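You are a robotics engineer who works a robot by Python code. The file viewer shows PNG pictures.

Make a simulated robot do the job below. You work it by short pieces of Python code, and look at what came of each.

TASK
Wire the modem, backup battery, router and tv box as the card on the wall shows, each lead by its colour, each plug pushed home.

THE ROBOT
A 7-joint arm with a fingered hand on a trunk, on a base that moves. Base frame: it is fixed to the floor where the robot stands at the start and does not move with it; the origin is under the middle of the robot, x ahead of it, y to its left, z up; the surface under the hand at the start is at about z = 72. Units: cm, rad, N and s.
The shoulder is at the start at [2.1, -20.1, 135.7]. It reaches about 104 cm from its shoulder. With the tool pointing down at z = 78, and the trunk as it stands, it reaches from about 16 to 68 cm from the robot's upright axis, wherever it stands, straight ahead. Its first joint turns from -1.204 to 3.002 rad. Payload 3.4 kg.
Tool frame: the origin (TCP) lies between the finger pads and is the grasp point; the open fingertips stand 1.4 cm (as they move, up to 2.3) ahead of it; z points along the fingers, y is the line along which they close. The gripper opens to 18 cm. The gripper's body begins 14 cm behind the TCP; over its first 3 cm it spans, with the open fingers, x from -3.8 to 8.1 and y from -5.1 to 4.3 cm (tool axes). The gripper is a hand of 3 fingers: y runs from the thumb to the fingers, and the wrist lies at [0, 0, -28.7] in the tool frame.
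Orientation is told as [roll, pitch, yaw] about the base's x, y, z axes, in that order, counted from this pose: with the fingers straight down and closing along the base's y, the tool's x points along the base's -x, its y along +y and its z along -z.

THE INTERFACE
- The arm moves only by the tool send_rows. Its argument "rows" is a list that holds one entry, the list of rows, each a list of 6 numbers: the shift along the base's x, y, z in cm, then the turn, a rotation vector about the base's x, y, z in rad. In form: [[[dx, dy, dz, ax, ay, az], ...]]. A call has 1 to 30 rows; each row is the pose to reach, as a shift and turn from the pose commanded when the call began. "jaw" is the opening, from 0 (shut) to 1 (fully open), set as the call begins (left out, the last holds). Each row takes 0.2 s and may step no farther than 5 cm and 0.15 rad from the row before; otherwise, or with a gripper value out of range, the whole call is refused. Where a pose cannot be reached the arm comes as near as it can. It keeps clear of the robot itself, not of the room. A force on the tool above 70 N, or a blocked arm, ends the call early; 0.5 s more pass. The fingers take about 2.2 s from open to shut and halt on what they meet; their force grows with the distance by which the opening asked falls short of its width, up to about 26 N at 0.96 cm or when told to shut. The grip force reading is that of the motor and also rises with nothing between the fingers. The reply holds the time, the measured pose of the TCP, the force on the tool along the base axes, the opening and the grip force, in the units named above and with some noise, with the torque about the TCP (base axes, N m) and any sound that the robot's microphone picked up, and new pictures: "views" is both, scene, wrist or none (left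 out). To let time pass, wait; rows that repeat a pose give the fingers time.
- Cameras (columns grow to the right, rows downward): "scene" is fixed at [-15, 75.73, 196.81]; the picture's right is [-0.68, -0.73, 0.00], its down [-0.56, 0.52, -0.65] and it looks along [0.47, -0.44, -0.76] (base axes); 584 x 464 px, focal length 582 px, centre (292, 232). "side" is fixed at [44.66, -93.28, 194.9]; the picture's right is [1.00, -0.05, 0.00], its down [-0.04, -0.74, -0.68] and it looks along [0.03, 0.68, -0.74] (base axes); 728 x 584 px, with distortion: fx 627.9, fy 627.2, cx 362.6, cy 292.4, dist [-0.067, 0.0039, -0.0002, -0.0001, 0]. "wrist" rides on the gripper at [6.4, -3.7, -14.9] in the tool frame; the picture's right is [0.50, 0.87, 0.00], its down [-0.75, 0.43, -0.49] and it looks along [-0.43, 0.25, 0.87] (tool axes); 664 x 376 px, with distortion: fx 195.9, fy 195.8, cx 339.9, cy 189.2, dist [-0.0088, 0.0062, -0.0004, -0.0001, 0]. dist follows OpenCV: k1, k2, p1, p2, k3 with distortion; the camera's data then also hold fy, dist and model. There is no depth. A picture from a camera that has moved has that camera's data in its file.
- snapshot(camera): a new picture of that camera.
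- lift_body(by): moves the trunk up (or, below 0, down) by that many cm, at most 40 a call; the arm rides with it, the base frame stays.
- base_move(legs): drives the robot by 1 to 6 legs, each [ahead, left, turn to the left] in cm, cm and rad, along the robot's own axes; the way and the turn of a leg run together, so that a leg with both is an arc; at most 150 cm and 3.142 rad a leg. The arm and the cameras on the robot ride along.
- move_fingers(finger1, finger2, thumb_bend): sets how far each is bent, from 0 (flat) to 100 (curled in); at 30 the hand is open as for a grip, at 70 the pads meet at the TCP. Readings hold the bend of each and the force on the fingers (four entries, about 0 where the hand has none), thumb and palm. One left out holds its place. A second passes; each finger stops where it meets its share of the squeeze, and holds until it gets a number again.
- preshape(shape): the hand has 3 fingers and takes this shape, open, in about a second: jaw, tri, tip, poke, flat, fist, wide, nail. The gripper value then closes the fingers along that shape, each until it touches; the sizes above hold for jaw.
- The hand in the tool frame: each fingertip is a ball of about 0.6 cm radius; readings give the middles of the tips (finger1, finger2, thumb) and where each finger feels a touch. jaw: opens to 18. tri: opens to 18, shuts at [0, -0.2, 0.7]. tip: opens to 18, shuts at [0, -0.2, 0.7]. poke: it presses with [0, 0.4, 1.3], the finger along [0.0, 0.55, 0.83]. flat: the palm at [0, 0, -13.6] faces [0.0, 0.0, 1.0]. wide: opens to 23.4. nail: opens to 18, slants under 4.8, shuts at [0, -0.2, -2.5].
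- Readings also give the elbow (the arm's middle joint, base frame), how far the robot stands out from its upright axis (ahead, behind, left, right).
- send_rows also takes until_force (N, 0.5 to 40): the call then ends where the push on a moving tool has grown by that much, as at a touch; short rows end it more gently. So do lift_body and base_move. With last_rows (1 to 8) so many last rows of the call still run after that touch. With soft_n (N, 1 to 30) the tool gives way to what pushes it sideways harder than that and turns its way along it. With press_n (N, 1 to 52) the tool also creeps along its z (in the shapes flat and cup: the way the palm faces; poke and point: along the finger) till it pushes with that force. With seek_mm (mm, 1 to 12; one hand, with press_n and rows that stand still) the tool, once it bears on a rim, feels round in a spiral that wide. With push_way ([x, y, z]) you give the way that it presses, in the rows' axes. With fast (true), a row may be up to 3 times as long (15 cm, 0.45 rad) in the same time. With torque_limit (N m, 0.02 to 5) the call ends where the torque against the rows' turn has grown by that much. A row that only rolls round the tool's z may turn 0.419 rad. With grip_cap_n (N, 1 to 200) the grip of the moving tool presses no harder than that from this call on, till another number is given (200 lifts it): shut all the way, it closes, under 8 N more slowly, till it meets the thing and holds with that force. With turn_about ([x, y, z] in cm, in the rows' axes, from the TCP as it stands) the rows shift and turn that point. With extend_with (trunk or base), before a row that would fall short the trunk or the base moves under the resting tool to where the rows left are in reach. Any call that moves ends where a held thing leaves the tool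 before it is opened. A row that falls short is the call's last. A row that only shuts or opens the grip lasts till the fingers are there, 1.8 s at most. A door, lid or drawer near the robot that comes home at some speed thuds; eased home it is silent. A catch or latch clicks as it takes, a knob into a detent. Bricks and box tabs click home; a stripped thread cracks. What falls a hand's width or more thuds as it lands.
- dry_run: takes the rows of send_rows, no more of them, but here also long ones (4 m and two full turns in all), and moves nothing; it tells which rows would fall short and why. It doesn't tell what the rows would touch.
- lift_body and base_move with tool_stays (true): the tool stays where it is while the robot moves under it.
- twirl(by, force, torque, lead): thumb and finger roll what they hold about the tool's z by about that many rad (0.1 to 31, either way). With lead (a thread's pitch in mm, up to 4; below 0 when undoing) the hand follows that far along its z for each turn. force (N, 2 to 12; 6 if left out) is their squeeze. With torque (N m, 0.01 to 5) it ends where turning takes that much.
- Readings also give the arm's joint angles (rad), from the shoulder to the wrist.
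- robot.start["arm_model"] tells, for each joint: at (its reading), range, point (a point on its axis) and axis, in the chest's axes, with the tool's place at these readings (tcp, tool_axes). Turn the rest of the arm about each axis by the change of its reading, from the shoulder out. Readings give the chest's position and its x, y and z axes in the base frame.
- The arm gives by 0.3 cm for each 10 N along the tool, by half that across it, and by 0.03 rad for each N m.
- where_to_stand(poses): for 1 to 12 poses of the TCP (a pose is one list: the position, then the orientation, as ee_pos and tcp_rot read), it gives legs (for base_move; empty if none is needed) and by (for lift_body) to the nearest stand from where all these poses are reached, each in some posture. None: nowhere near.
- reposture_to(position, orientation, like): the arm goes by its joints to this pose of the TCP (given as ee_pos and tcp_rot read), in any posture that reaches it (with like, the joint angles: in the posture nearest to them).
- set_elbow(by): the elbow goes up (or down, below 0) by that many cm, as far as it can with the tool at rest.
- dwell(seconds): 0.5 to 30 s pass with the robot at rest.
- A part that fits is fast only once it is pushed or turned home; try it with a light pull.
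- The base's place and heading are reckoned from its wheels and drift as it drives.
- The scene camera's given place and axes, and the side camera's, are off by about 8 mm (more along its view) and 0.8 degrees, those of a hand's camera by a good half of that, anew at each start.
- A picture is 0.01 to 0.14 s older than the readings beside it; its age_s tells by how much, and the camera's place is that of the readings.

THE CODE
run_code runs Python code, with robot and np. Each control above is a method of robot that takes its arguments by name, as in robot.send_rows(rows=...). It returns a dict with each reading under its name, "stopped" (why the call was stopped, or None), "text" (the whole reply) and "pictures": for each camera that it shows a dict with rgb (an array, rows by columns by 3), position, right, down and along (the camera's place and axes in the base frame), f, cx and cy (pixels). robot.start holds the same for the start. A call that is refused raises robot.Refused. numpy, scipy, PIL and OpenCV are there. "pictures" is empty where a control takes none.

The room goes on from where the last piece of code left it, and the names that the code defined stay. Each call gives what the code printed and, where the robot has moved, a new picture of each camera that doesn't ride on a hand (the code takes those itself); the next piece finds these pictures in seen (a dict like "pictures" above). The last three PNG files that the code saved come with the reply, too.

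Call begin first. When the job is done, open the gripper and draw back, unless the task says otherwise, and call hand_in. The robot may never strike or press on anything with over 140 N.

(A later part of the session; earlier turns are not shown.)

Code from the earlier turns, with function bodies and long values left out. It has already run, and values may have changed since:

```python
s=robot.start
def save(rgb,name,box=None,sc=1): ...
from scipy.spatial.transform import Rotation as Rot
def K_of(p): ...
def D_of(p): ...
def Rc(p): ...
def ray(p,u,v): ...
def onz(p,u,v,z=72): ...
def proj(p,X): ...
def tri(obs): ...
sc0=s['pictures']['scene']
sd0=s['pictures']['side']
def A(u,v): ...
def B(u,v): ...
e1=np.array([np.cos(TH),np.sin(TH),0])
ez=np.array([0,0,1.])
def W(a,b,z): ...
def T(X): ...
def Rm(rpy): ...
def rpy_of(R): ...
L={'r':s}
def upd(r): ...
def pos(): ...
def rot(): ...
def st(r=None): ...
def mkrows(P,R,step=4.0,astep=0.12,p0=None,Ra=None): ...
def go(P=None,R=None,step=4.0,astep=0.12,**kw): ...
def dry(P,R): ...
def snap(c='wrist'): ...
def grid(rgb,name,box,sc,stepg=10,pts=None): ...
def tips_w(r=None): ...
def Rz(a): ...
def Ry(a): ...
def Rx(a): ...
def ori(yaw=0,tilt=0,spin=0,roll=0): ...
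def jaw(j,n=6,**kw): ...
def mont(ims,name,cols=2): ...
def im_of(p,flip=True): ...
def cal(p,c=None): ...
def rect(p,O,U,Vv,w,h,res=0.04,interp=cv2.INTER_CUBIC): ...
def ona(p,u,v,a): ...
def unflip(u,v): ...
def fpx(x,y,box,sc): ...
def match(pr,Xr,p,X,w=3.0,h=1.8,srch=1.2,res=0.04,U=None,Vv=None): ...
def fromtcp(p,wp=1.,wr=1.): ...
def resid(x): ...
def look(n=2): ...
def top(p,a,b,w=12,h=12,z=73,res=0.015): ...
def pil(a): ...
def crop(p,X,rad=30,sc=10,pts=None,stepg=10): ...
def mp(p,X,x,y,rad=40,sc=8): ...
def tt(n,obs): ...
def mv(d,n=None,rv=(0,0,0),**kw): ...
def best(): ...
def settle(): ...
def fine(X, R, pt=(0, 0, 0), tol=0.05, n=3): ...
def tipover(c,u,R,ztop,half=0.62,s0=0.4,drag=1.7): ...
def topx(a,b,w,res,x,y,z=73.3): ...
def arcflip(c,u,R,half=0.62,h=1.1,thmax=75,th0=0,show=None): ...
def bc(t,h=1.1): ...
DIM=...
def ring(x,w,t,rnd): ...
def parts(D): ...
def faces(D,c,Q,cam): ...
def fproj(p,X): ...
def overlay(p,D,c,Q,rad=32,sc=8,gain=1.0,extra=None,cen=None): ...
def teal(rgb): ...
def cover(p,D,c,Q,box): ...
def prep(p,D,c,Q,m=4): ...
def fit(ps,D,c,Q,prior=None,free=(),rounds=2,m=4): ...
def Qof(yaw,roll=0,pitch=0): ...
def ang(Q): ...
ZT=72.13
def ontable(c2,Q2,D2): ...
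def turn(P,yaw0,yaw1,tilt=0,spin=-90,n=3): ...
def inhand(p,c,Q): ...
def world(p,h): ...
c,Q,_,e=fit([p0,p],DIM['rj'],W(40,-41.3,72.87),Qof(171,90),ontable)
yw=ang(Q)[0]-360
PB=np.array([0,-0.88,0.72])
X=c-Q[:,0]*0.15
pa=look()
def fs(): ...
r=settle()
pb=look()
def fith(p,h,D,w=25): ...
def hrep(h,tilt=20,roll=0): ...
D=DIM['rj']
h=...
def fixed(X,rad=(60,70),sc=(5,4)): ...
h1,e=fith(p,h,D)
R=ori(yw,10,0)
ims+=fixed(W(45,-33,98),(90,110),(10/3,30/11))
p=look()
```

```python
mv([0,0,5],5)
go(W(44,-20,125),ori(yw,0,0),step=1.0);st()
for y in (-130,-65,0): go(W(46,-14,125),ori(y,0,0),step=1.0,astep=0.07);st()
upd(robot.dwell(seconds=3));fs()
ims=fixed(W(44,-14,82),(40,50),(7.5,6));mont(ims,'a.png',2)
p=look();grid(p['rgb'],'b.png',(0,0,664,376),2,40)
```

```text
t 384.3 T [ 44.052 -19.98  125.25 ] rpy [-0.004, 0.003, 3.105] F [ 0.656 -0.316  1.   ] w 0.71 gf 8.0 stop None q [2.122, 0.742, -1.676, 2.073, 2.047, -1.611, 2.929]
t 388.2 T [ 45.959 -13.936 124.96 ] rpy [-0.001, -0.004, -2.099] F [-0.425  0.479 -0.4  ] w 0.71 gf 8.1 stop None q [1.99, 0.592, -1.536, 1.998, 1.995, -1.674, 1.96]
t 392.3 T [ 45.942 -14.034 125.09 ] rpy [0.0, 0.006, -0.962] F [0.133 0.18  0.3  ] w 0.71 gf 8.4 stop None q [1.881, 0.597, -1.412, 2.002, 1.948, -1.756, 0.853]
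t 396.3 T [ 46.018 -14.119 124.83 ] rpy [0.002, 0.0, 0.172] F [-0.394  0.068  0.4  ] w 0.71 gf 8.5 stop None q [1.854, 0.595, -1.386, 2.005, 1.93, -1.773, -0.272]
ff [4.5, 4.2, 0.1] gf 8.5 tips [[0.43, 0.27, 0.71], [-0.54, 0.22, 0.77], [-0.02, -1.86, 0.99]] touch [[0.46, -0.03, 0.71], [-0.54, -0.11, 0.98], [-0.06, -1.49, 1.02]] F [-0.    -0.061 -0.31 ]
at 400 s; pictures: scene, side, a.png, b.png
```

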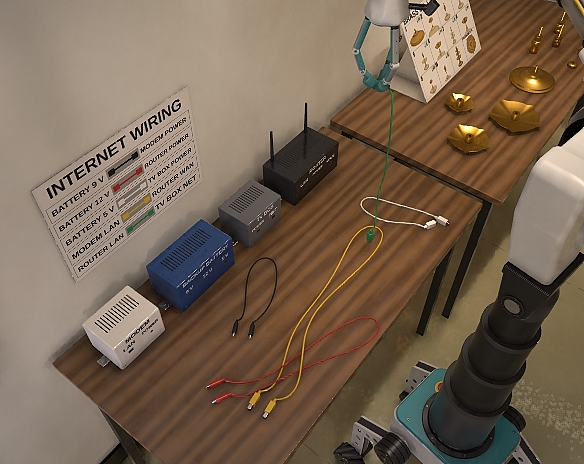

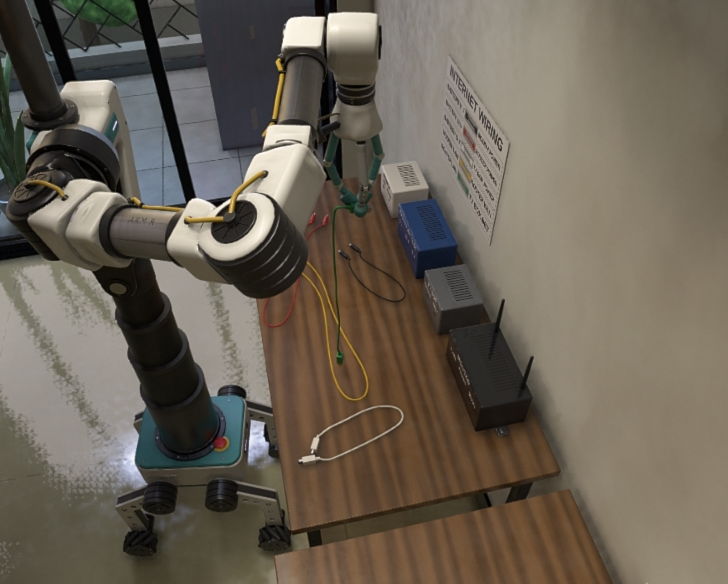

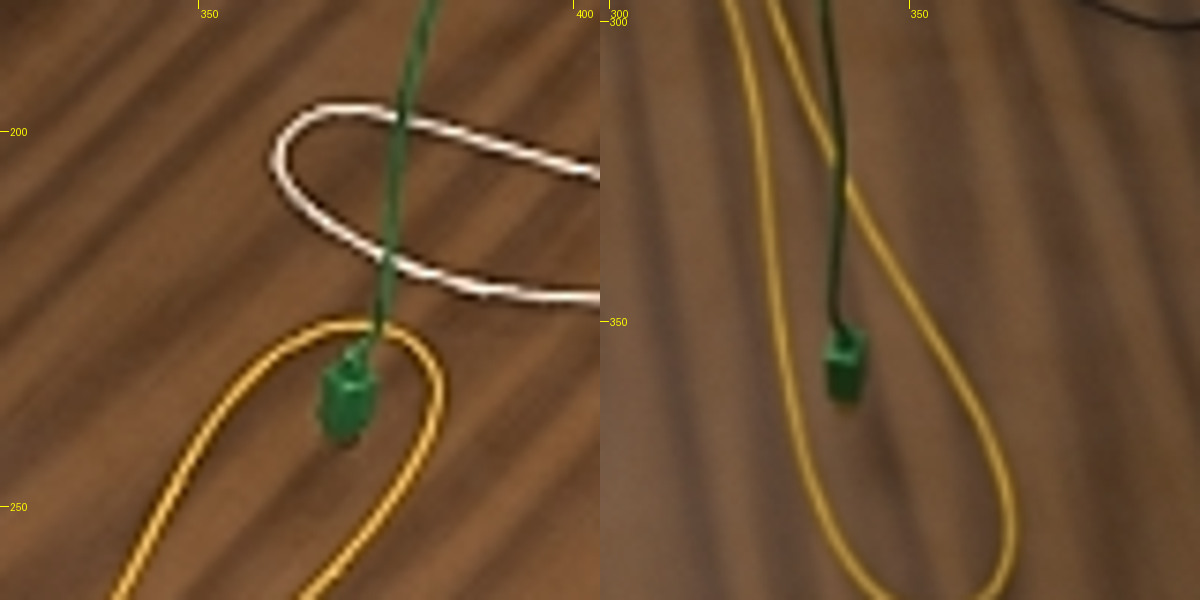

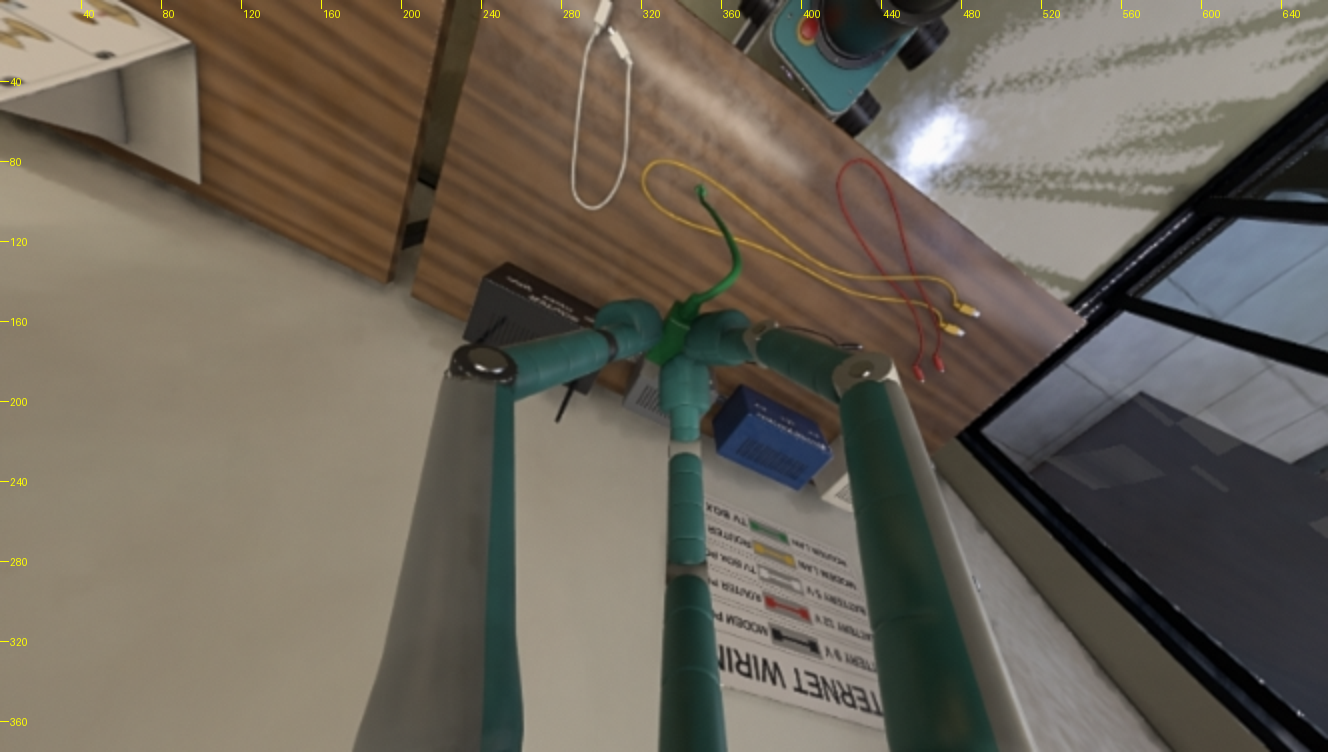

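```python
Xc=W(44,-14,82)
def cp(p,X,x,y,rad,sc):
    u,v=np.round(proj(p,X)[0]).astype(int);w=2*rad*sc
    return (p,u-rad+(x%w)/sc-.5,v-rad+(y%w)/sc-.5)
tt('cord 1',[cp(sc0,Xc,378,332,40,7.5),cp(sd0,Xc,833,322,50,6)])
tt('rear',[cp(sc0,Xc,350,375,40,7.5),cp(sd0,Xc,845,345,50,6)])
tt('front',[cp(sc0,Xc,345,425,40,7.5),cp(sd0,Xc,847,393,50,6)])
qs=[]
for n in ('scene','side'):
    L_=[robot.snapshot(camera=n)['pictures'][n] for i in range(6)];q=dict(L_[0]);q['rgb']=np.mean([k['rgb'] for k in L_],0)*1.6;qs.append(q)
X=W(42,-12,79)
q=dict(p);q['rgb']=p['rgb']*1.5
mont([crop(qs[0],X,20,14),crop(qs[1],X,20,14),crop(q,X,20,14)],'a.png',3)
```

```text
cord 1 [ 41.259 -14.378  81.973] 0.1
rear [ 41.782 -13.866  79.744] 0.0
front [ 41.746 -14.019  76.87 ] 0.0
at 400 s; pictures: a.png
```

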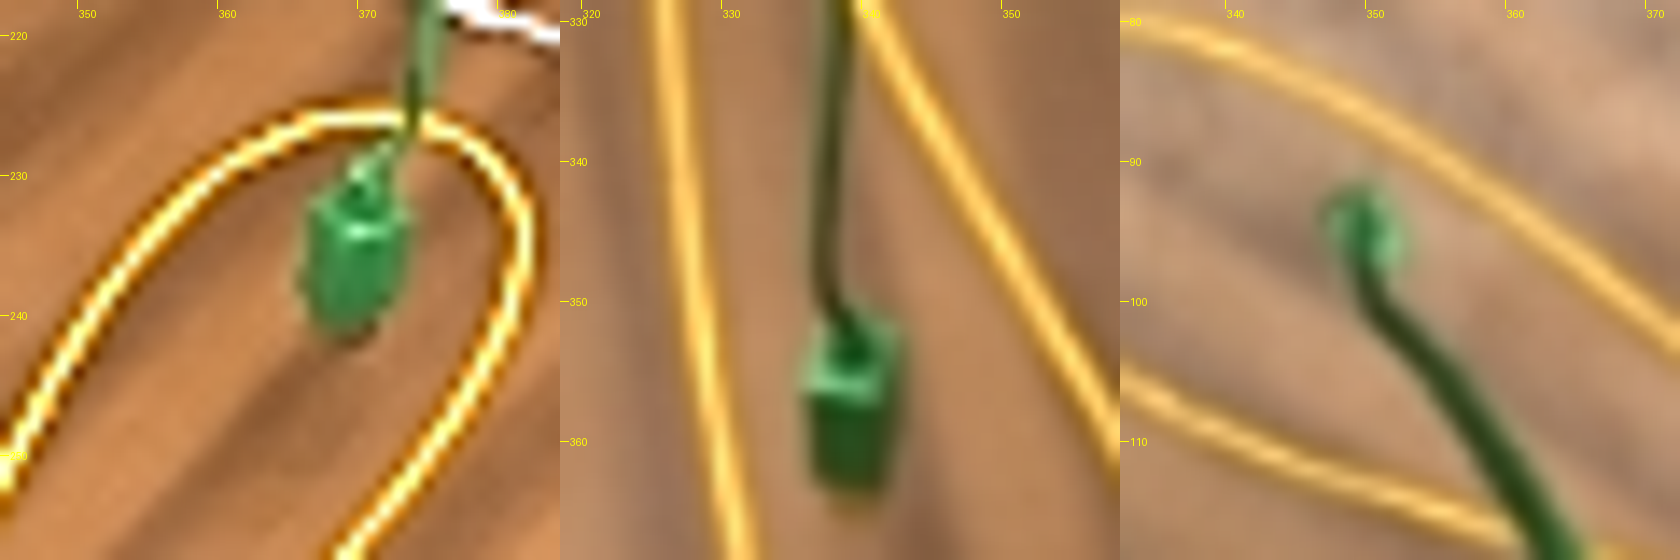

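```python
go(W(60,-8,124),ori(0,0,0),step=0.7);upd(robot.dwell(seconds=2))
ims=[]
def shot(X,rad=(30,36)):
    return fixed(X,rad,(300/2/rad[0],300/2/rad[1]))
Xc=W(53,-8,75)
go(W(60,-8,120.2),step=0.5);ims+=shot(Xc)
dl=Rz(np.radians(-20))@e1
for d,z in [(-3,-1.2),(-3,-2.5),(-3,-4),(-3,-7),(-2,-10)]:
    mv(dl*d+ez*z,10);settle();ims+=shot(Xc)
mont(ims,'a.png',4);st()
p=look();grid(p['rgb'],'b.png',(0,0,664,376),2,40)
```

```text
t 424.9 T [46.63  -3.173 95.4  ] rpy [-0.003, -0.003, 0.173] F [0.021 0.707 0.6  ] w 0.69 gf 8.2 stop None q [1.459, 0.353, -1.754, 1.974, 1.375, -1.414, -0.094]
at 426 s; pictures: scene, side, a.png, b.png
```

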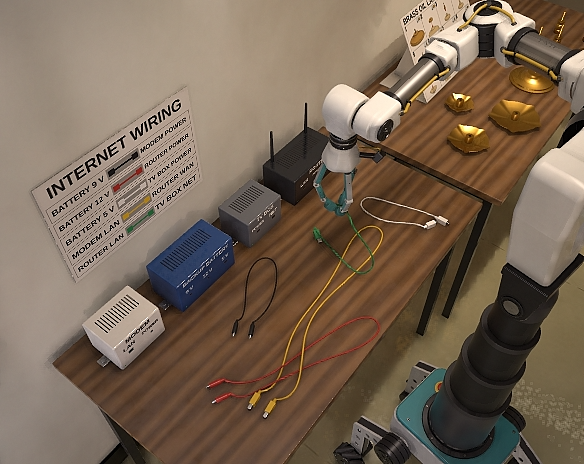

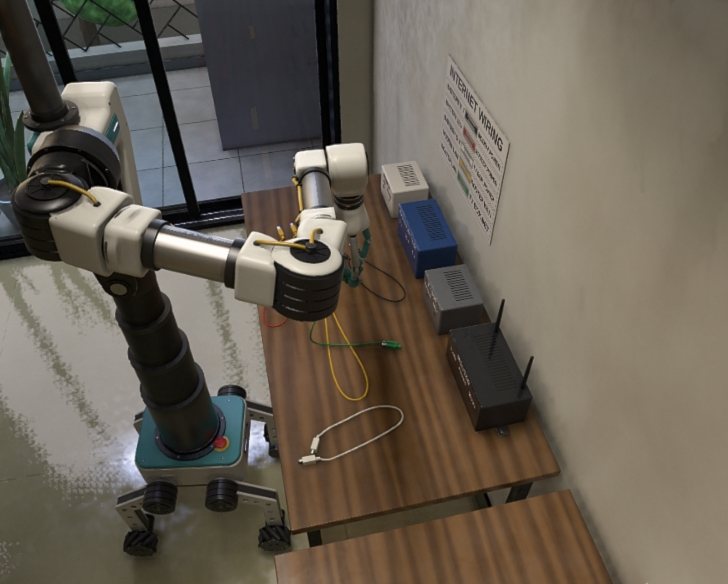

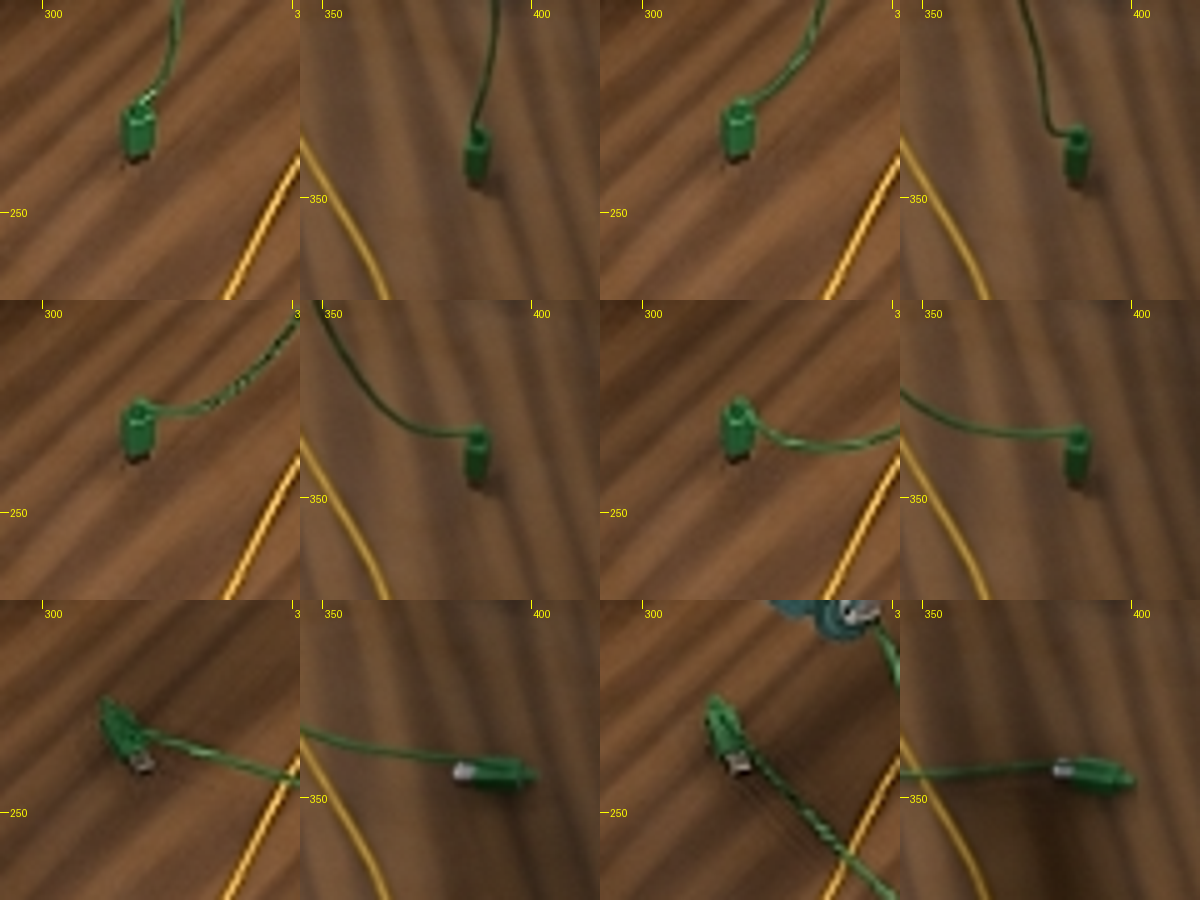

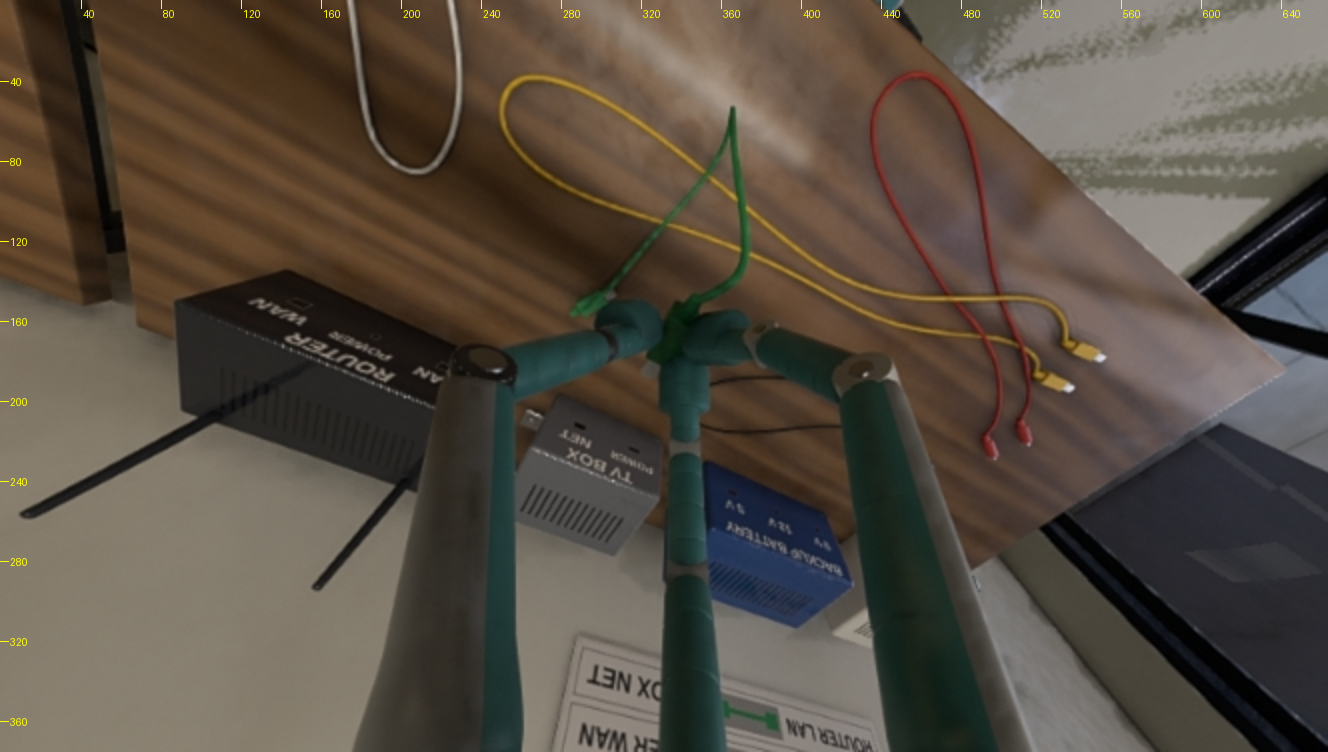

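```python
go(W(58,-3,82),ori(0,0,0),step=1);p=look();fs()
grid(p['rgb'],'b.png',(0,0,664,376),2,40)
mont([crop(p,W(55,-8,73),40,10)],'a.png',1)
```

```text
ff [4.8, 4.3, 0.0] gf 8.2 tips [[0.43, 0.27, 0.71], [-0.54, 0.22, 0.77], [-0.02, -1.86, 0.99]] touch [[0.38, -0.06, 0.7], [-0.51, -0.06, 1.0], [0.0, -1.47, 0.95]] F [ 0.073 -0.459 -0.11 ]
at 431 s; pictures: scene, side, b.png, a.png
```

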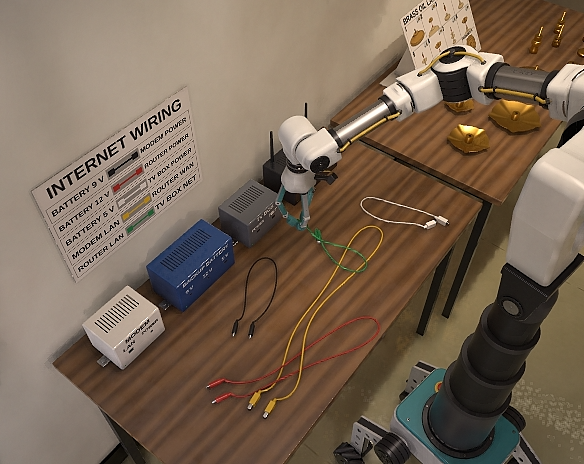

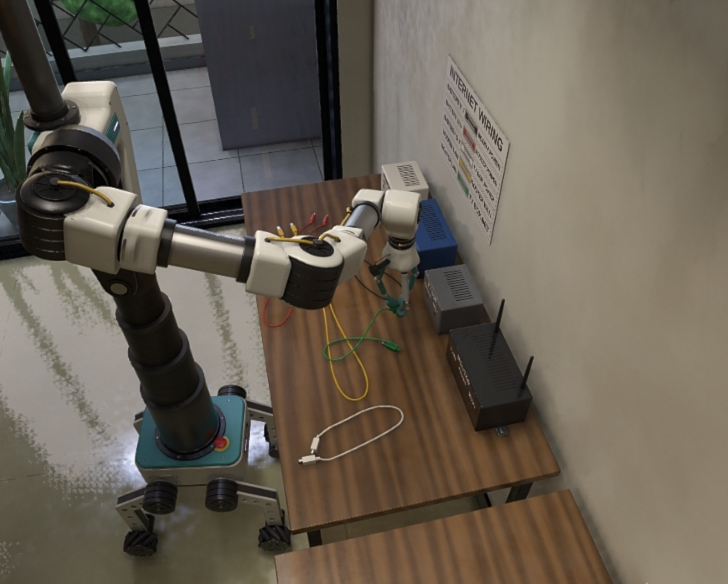

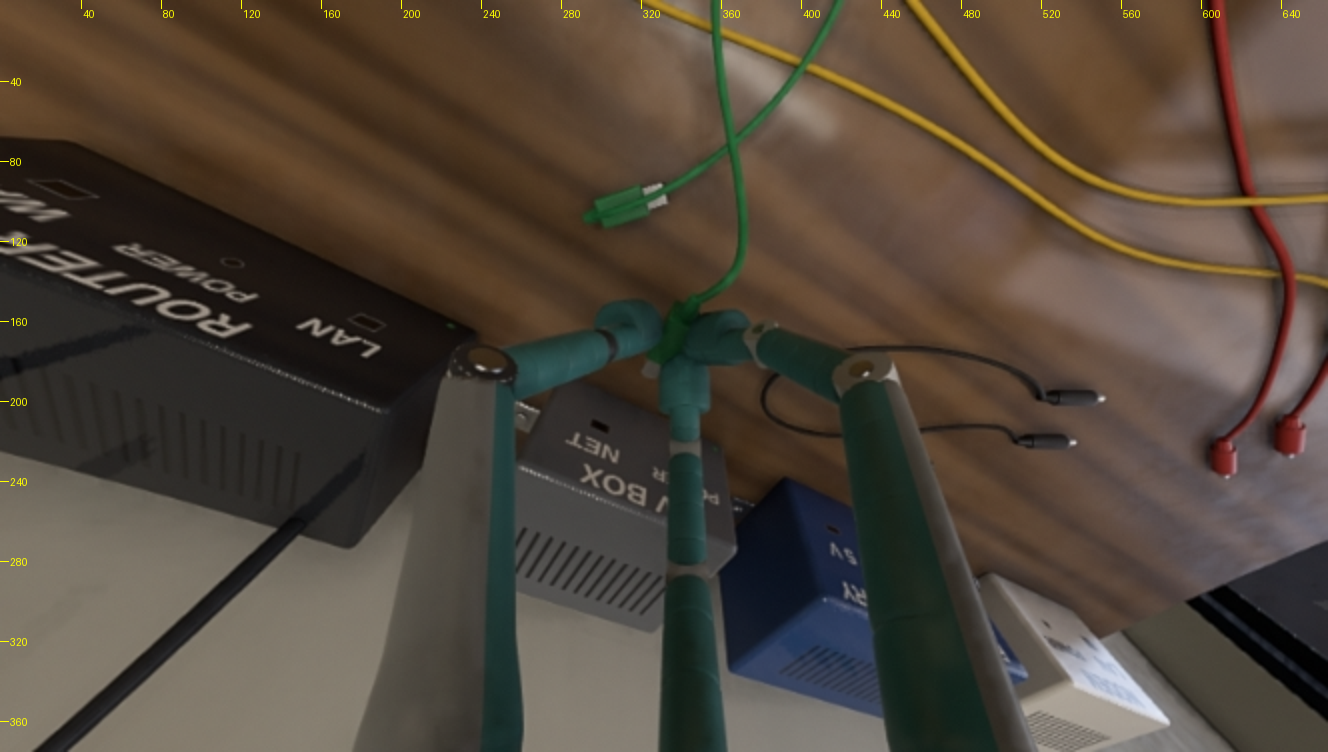

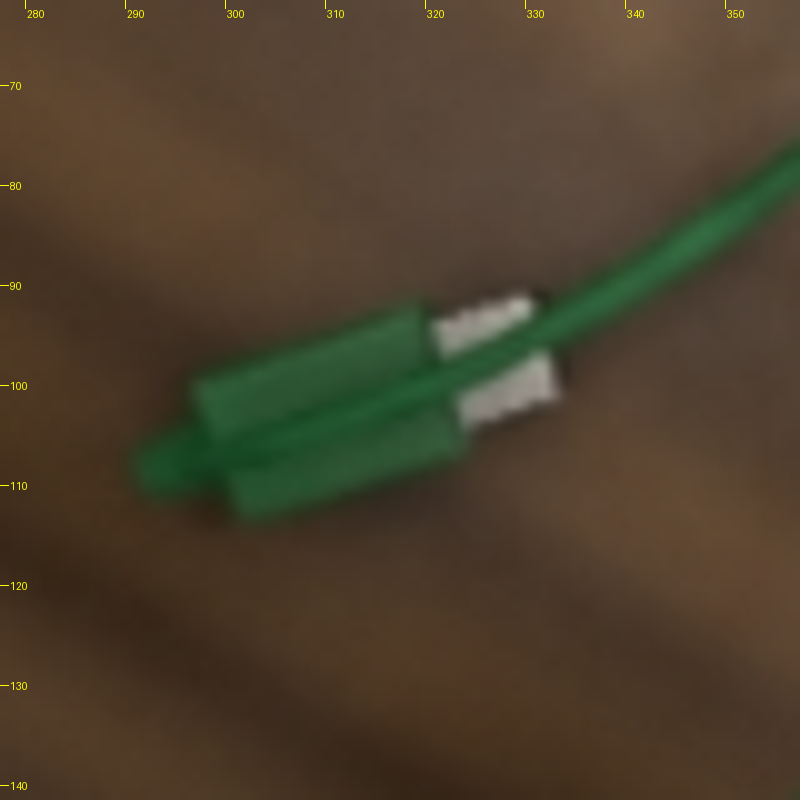

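```python
h=(np.array([-0.05,-0.78,1.25]),ori(0,20,0).T@Qof(0,90,-2))
go(W(55,-16,88),ori(-60,0,0),step=1.5,astep=.08)
go(W(57,-21,86),ori(-135,-10,0),step=1.5,astep=.08);st()
Rn=ori(-135,-72,0);print(T((Rn@h[1]).T))
nose=h[0]+h[1][:,0]*(D['L']/2+D['nl'])
Xn=W(59,-22,ZT)
dry(Xn+ez*5-Rn@nose,Rn)
```

```text
t 438.4 T [ 56.888 -20.867  86.02 ] rpy [-0.006, 0.173, -2.184] F [-0.228  0.445  0.2  ] w 0.69 gf 7.6 stop None q [1.162, 0.648, -1.567, 1.698, 1.187, -1.206, 1.703]
[[-0.    -0.    -1.   ]
 [-0.707 -0.707  0.   ]
 [-0.707  0.707  0.   ]]
every row is in reach
fingertips at the last pose, as now bent (base frame): [[62.6, -12.7, 80.4], [62.3, -12.9, 79.3], [61.0, -11.3, 79.8]]
at 438 s; pictures: scene, side
```

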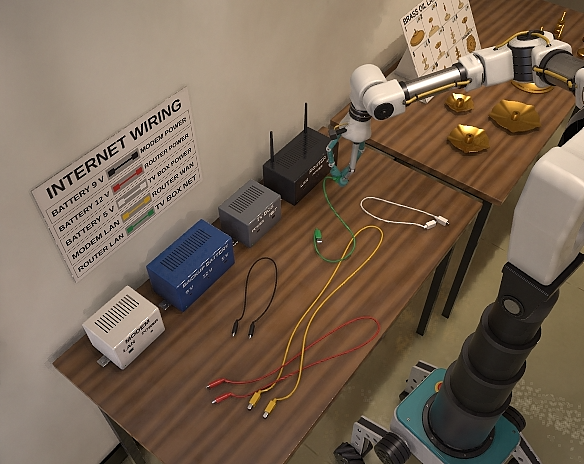

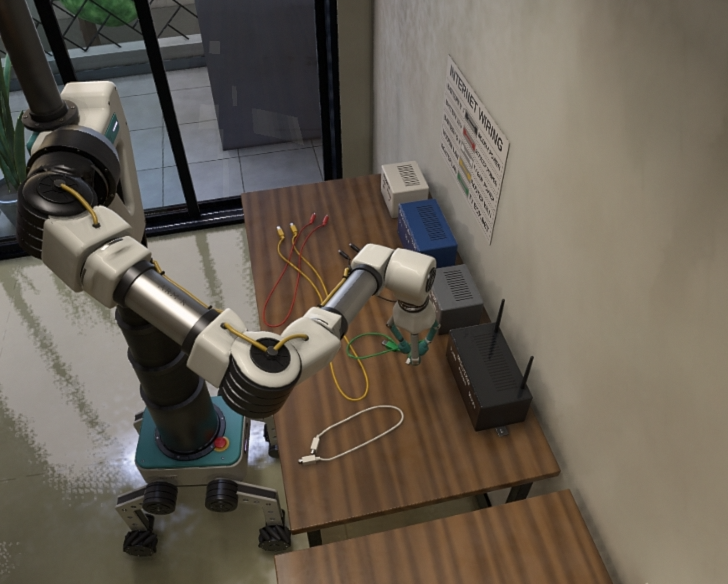

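```python
go(W(58,-22,85),ori(-135,-45,0),step=1.5,astep=.08);st();print(T(L['r']['elbow']))
go(Xn+ez*5-Rn@nose,Rn,step=1,astep=.08);settle();st();print(T(L['r']['elbow']));fs()
p=look();h1,e=fith(p,h,D);hrep(h1)
mont([overlay(p,D,*world(p,h),40,6)]+fixed(W(54,-27,76),(60,80),(4,3)),'a.png',3)
```

```text
t 440.6 T [ 58.107 -22.214  84.99 ] rpy [0.003, 0.784, -2.187] F [-0.038 -0.805  0.5  ] w 0.69 gf 8.1 stop None q [0.853, 0.922, -1.436, 1.794, 1.059, -0.463, 1.531]
[ 12.984 -51.735 118.85 ]
t 442.9 T [ 58.793 -23.175  80.06 ] rpy [-0.014, 1.254, -2.195] F [-1.584 -0.944 -1.   ] w 0.69 gf 7.8 stop None q [0.374, 0.707, -0.73, 1.353, 2.236, -0.553, -0.037]
[  7.744 -45.289 108.01 ]
ff [4.5, 4.1, 0.0] gf 7.8 tips [[0.43, 0.27, 0.71], [-0.54, 0.22, 0.77], [-0.02, -1.86, 0.99]] touch [[0.38, -0.14, 0.75], [-0.53, -0.07, 1.11], [-0.01, -1.49, 1.01]] F [-0.143  0.228  0.05 ]
in hand c [ 0.484 -0.998  0.527] yaw,pitch,roll [ 3.198  2.355 91.1  ]
at 444 s; pictures: scene, side, a.png
```

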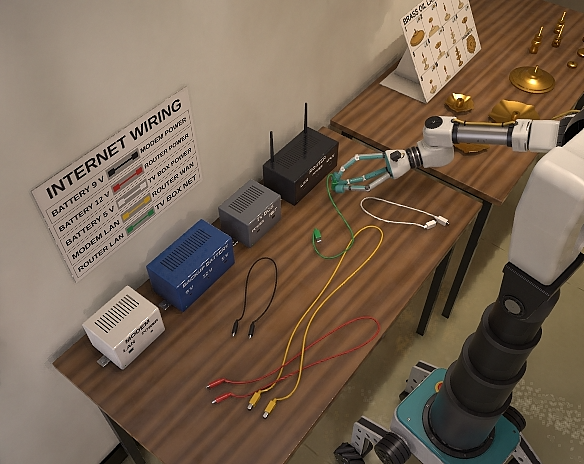

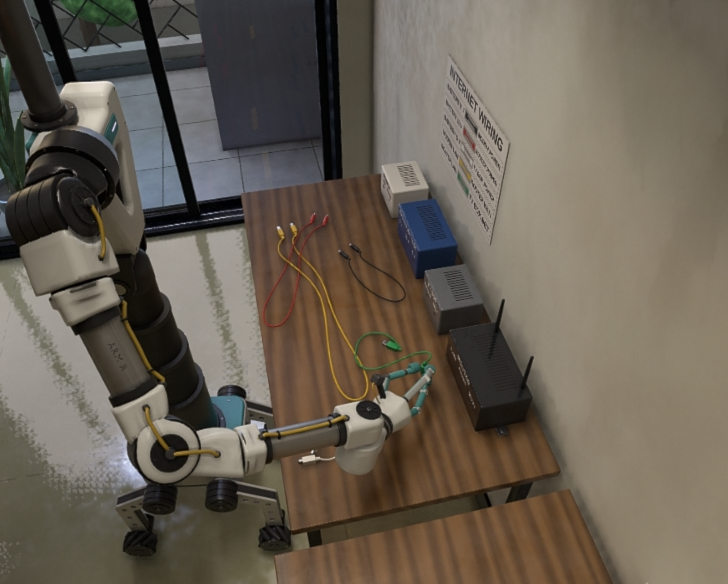

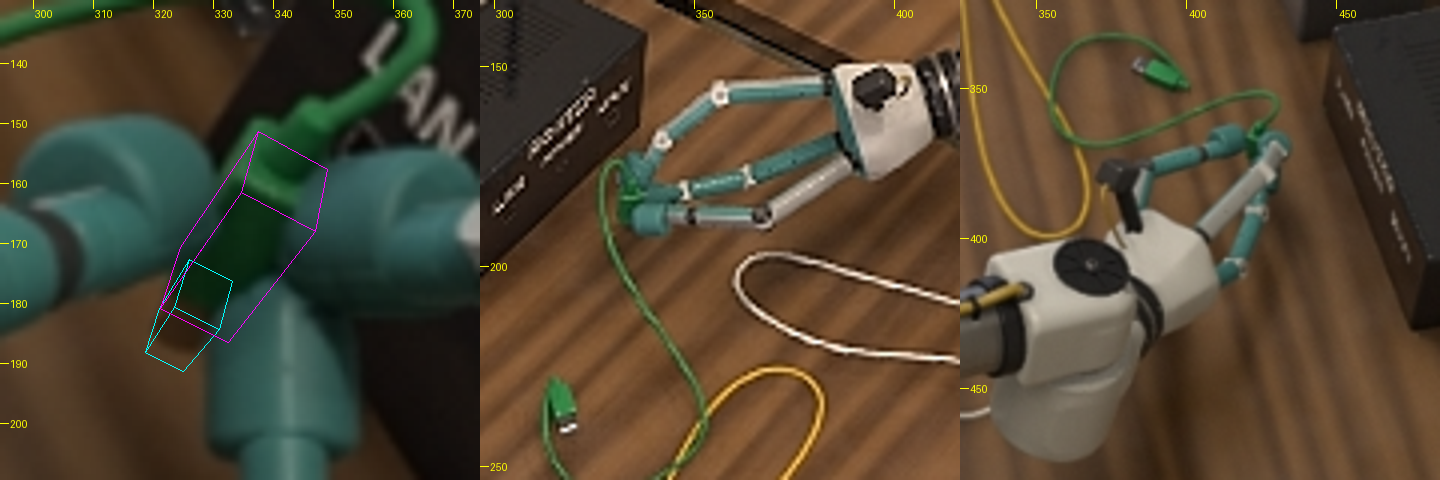

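```python
AM=s['arm_model']
def fk(r=None):
    r=r or L['r'];q=np.array(r['joint angles'])-np.array(AM['at']);Rr=np.eye(3);t=np.zeros(3);pts=[];ax=[]
    for i in range(7):
        P=Rr@np.array(AM['point'][i])+t;a=Rr@np.array(AM['axis'][i]);pts.append(P);ax.append(a)
        Ri=Rot.from_rotvec(a/np.linalg.norm(a)*q[i]).as_matrix();Rr=Ri@Rr;t=Ri@(t-P)+P
    Cx=np.array(r['chest axes']).T;cp_=np.array(r['chest position'])
    return cp_+np.array(pts)@Cx.T,np.array(ax)@Cx.T,cp_+Cx@(Rr@np.array(AM['tcp'])+t)
pts,ax,tc=fk();print(T(pts),T(ax),tc-pos())
wc=pts[5];ims=[]
for n,ra in(('scene',45),('side',60)):
    q=seen[n];ims.append(crop(q,wc,ra,360//ra,proj(q,[wc+ax[5]*k for k in range(-12,13,2)]),20))
mont(ims,'a.png',2)
```

```text
[[  0.086 -12.609 135.564]
 [ -1.186 -19.991 135.578]
 [  0.666 -27.932 127.405]
 [  7.963 -45.333 107.917]
 [ 18.486 -45.485 102.556]
 [ 39.517 -42.031  89.384]
 [ 43.2   -38.328  87.66 ]] [[-0.17  -0.985  0.001]
 [-0.919  0.158 -0.362]
 [ 0.161 -0.688 -0.708]
 [ 0.344 -0.633  0.694]
 [ 0.938  0.197 -0.284]
 [-0.246 -0.198 -0.949]
 [ 0.67   0.672 -0.314]] [-0.121  0.451  0.29 ]
at 444 s; pictures: a.png
```

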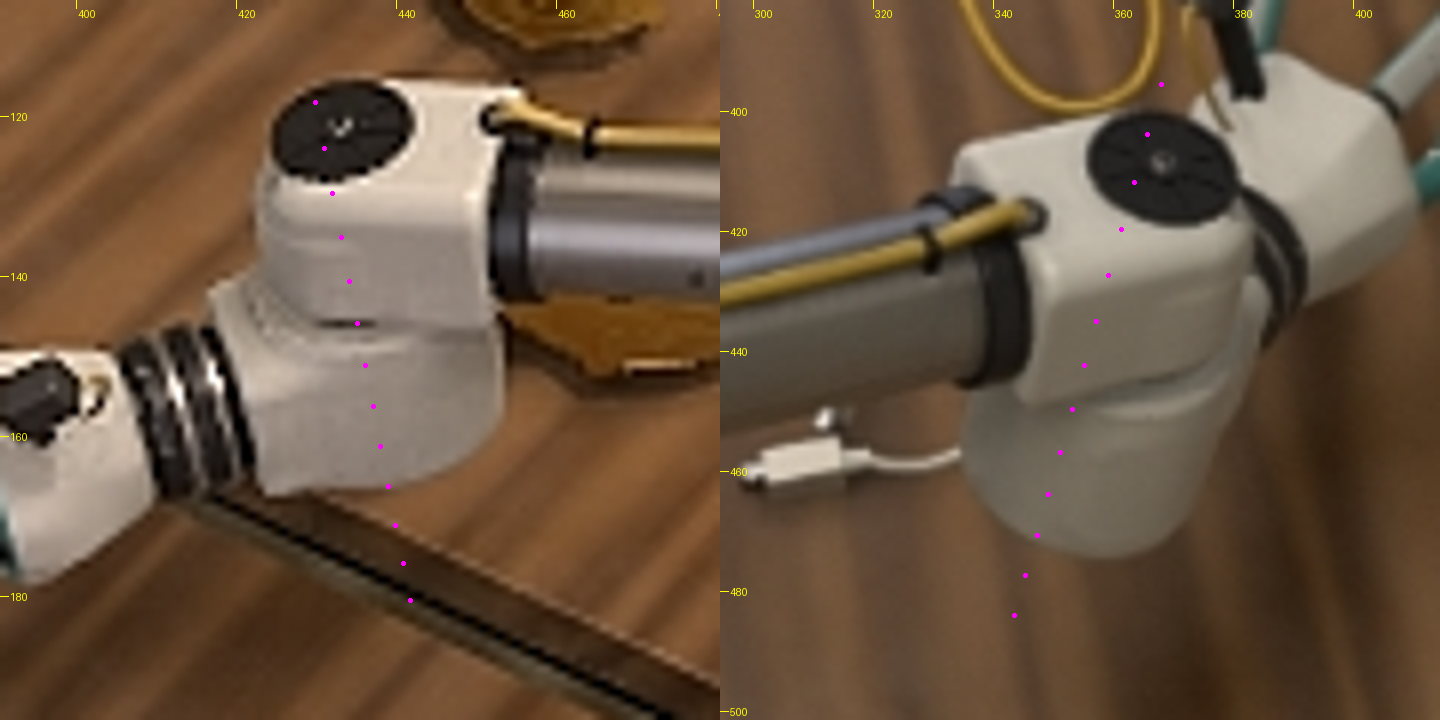

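```python
def armclear():
    pts,ax,tc=fk();S_=[(pts[5]+ax[5]*k,5.2) for k in(-8,-4,0)]+[(pts[3],9)]+[(pts[4]+ax[4]*k,5) for k in(0,8,16)]
    t=min((T(P)[2]-r_-72 for P,r_ in S_ if T(P)[0]>24-r_),default=99);w=min(83-T(P)[0]-r_ for P,r_ in S_)
    print('arm clear: table %.1f wall %.1f'%(t,w),'elbow',T(pts[3]))
mv([0,0,-3.5],7,until_force=2.5);armclear()
r=mv([0,0,-2.2],14,until_force=1.5);print(r['text'][:200]);p=look();fs();print(T(p['Pt']+p['Rt']@nose))
ims=[overlay(p,D,*world(p,h),40,6,1.5)]+fixed(W(57,-22,74),(30,40),(8,6))
mont(ims,'a.png',3)
```

```text
arm clear: table 8.7 wall 35.9 elbow [  8.73  -42.824 106.067]
time_s: 449.0
ee_pos: [61.82, -13.04, 75.03]
tcp_rot: [-0.014, 1.255, -2.196]
force: [-0.6, 1.0, 1.0]
wrist_torque: [0.0, 0.01, 0.01]
gripper_width: 0.69
gripper_force: 7.9
shape: fingers
bend: [70.0,
ff [4.5, 4.5, 0.0] gf 8.4 tips [[0.59, 0.16, 0.75], [-0.52, 0.2, 0.69], [-0.02, -1.86, 0.99]] touch [[0.51, -0.15, 0.71], [-0.45, -0.11, 1.14], [0.03, -1.51, 0.98]] F [-0.408 -0.132  0.34 ]
[ 58.977 -21.914  71.988]
at 450 s; pictures: scene, side, a.png
```

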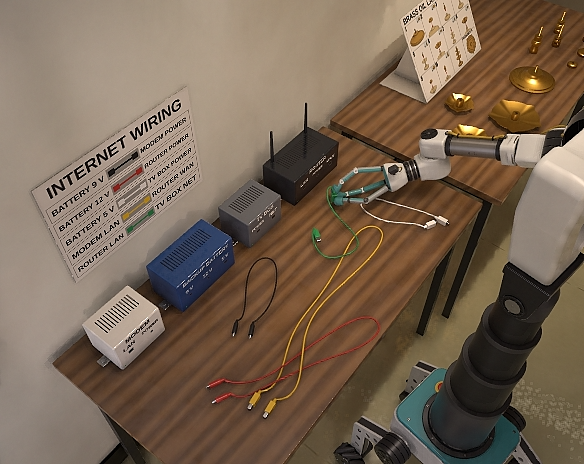

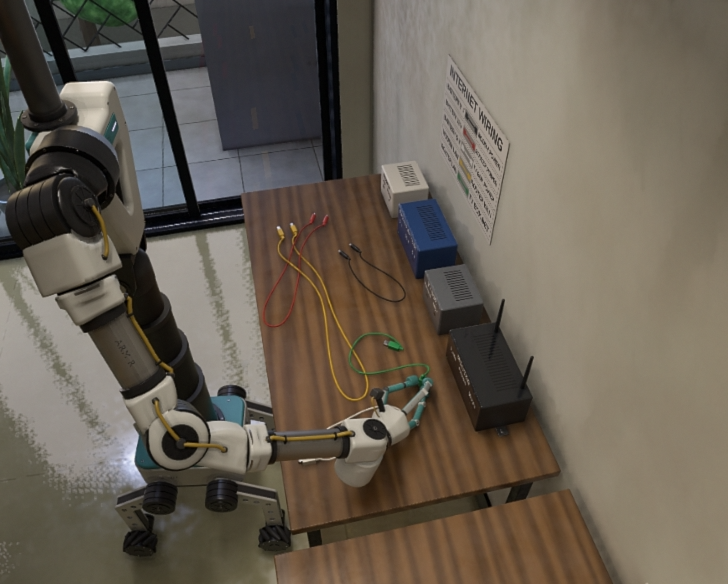

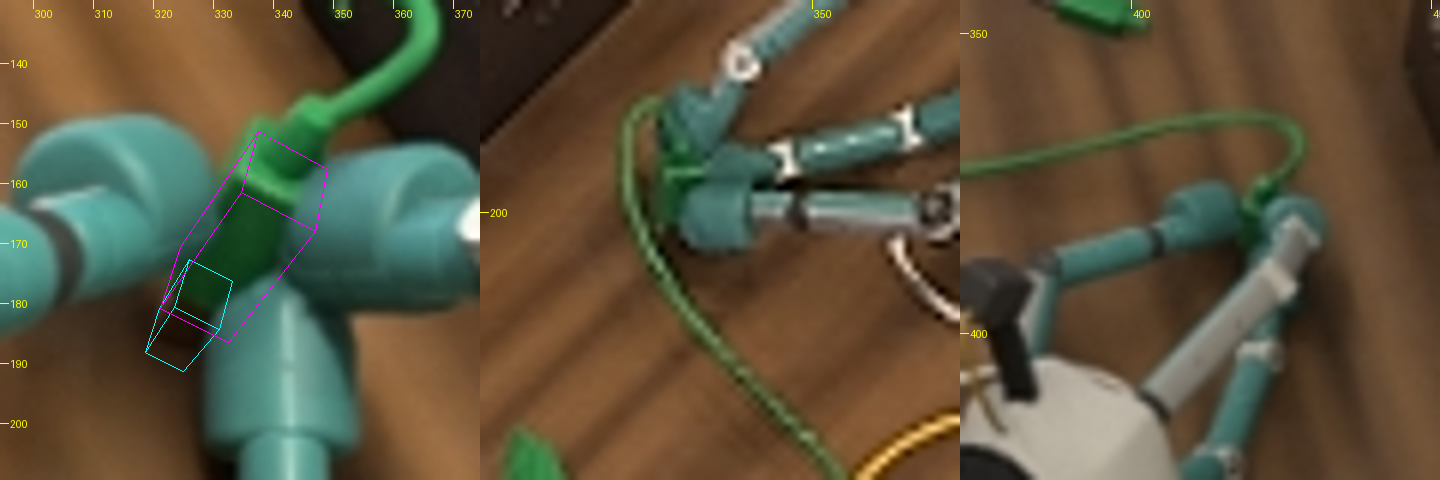

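```python
upd(robot.move_fingers(thumb_bend=42));p=look(1);ims=[crop(p,Xn+ez,50,5)]
mv(-Rn[:,1]*1.3,8);p=look(1);ims.append(crop(p,Xn+ez,50,5))
mv([0,0,5],5);p=look(1);ims.append(crop(p,Xn+ez,50,5))
upd(robot.move_fingers(finger1=50,finger2=50,thumb_bend=50))
go(W(56,-22,85),ori(-135,-40,0));go(W(55,-18,82),ori(-70,0,0));go(W(56,-16,80),ori(-10,0,-30));p=look()
mont(ims,'a.png',3);mont([pil(1.3*top(p,56,-15,20,14,73.3,0.016))],'b.png',1)
```

```text
at 466 s; pictures: scene, side, a.png, b.png
```

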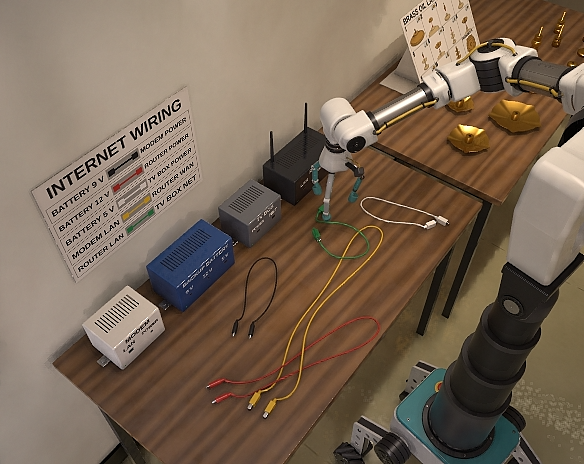

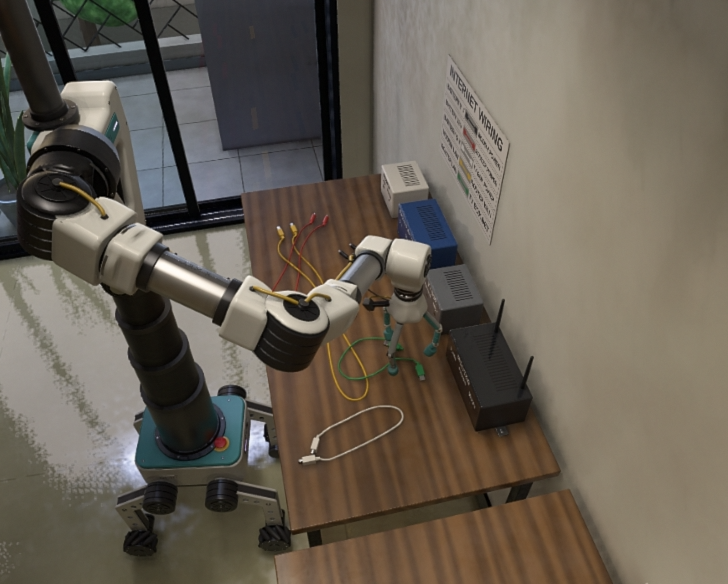

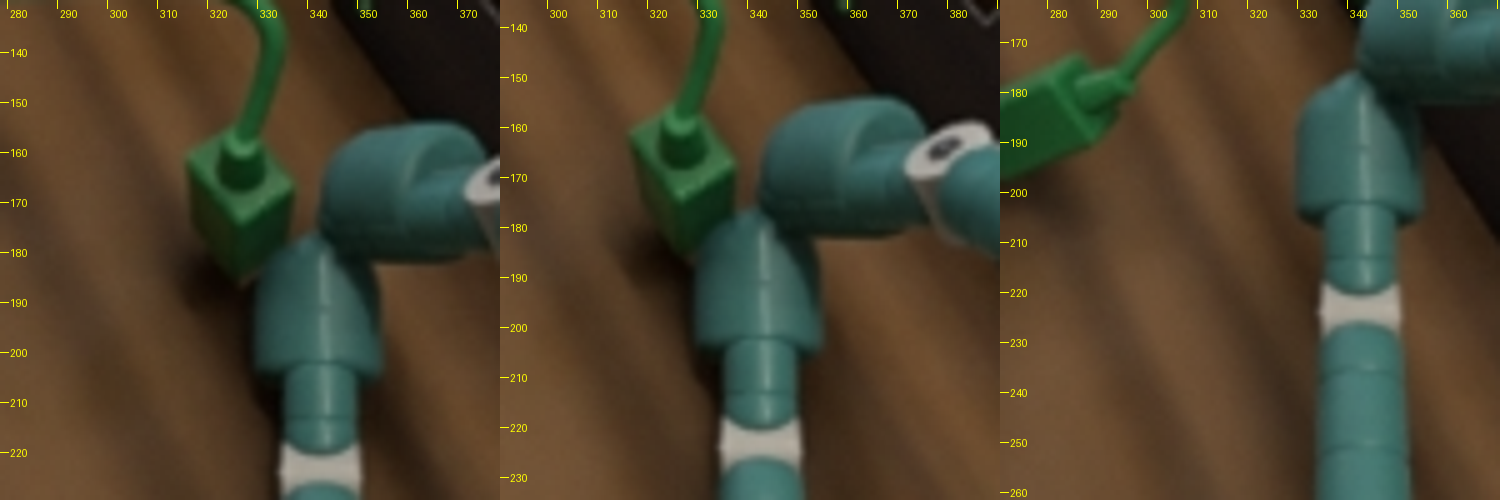

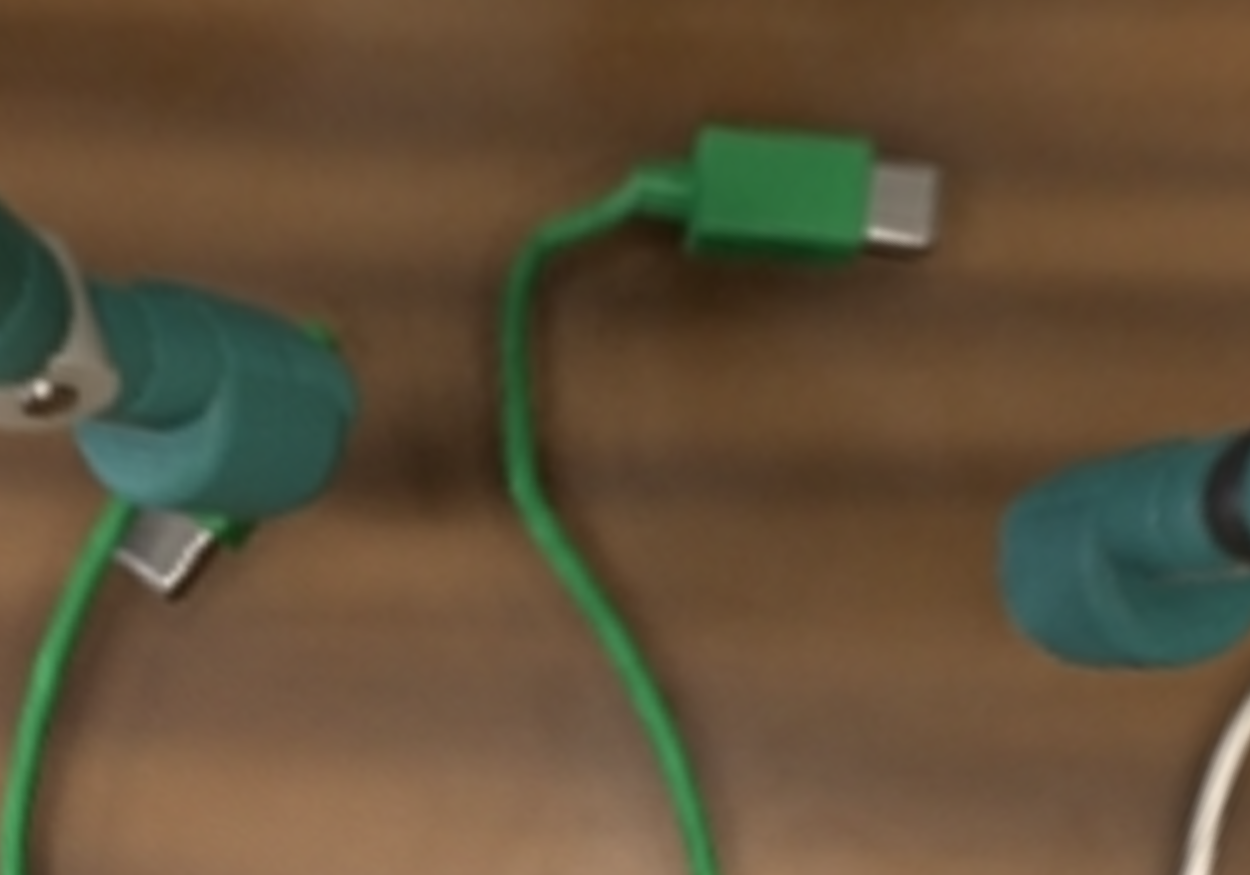

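```python
pG=p
upd(robot.move_fingers(finger1=70,finger2=70,thumb_bend=63));settle();print(L['r']['fingertips'])
TP=np.array([0,0,0.72])
for tl in (15,25,35,48):
    R=ori(0,tl,0);go(W(62.5,-28,76.9)-R@TP,R,step=1.5)
    r=mv(e1*4.2,21,until_force=2);settle();P,Rt=best()
    print(tl,'gap tip-mid to face %.2f'%(67.3-T(P+Rt@TP)[0]),T(P+Rt@TP));fs()
    mv(-e1*3,3)
```

```text
[[0.61, 0.3, 0.64], [-0.61, 0.28, 0.76], [0.04, -2.18, 0.81]]
15 gap tip-mid to face 2.87 [ 64.432 -27.987  76.773]
ff [0.0, 2.2, 0.0] gf 1.1 tips [[0.6, 0.26, 0.69], [-0.73, 0.41, 0.81], [0.04, -2.18, 0.81]] touch [None, [-4.21, 1.97, -3.52], None] F [-3.43  -0.351 -0.71 ]
25 gap tip-mid to face 2.11 [ 65.193 -28.059  76.716]
ff [0.0, 3.0, 0.1] gf 1.3 tips [[0.62, 0.31, 0.7], [-0.67, 0.29, 0.93], [0.04, -2.18, 0.81]] touch [None, [-3.51, 1.67, -1.75], None] F [-3.547 -0.209 -0.08 ]
35 gap tip-mid to face 1.48 [ 65.82  -28.05   76.637]
ff [0.1, 2.6, 0.0] gf 1.1 tips [[0.56, 0.27, 0.77], [-0.59, 0.35, 0.57], [0.04, -2.18, 0.81]] touch [None, [-3.62, 1.68, -1.69], None] F [-2.36  -0.617 -0.02 ]
48 gap tip-mid to face 1.09 [ 66.212 -28.014  76.795]
ff [0.0, 3.0, 0.1] gf 2.1 tips [[0.65, 0.31, 0.86], [-0.57, 0.25, 0.82], [0.04, -2.18, 0.81]] touch [None, [-1.24, 0.35, 0.85], None] F [-2.667  0.481  0.5  ]
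at 496 s; pictures: scene, side
```

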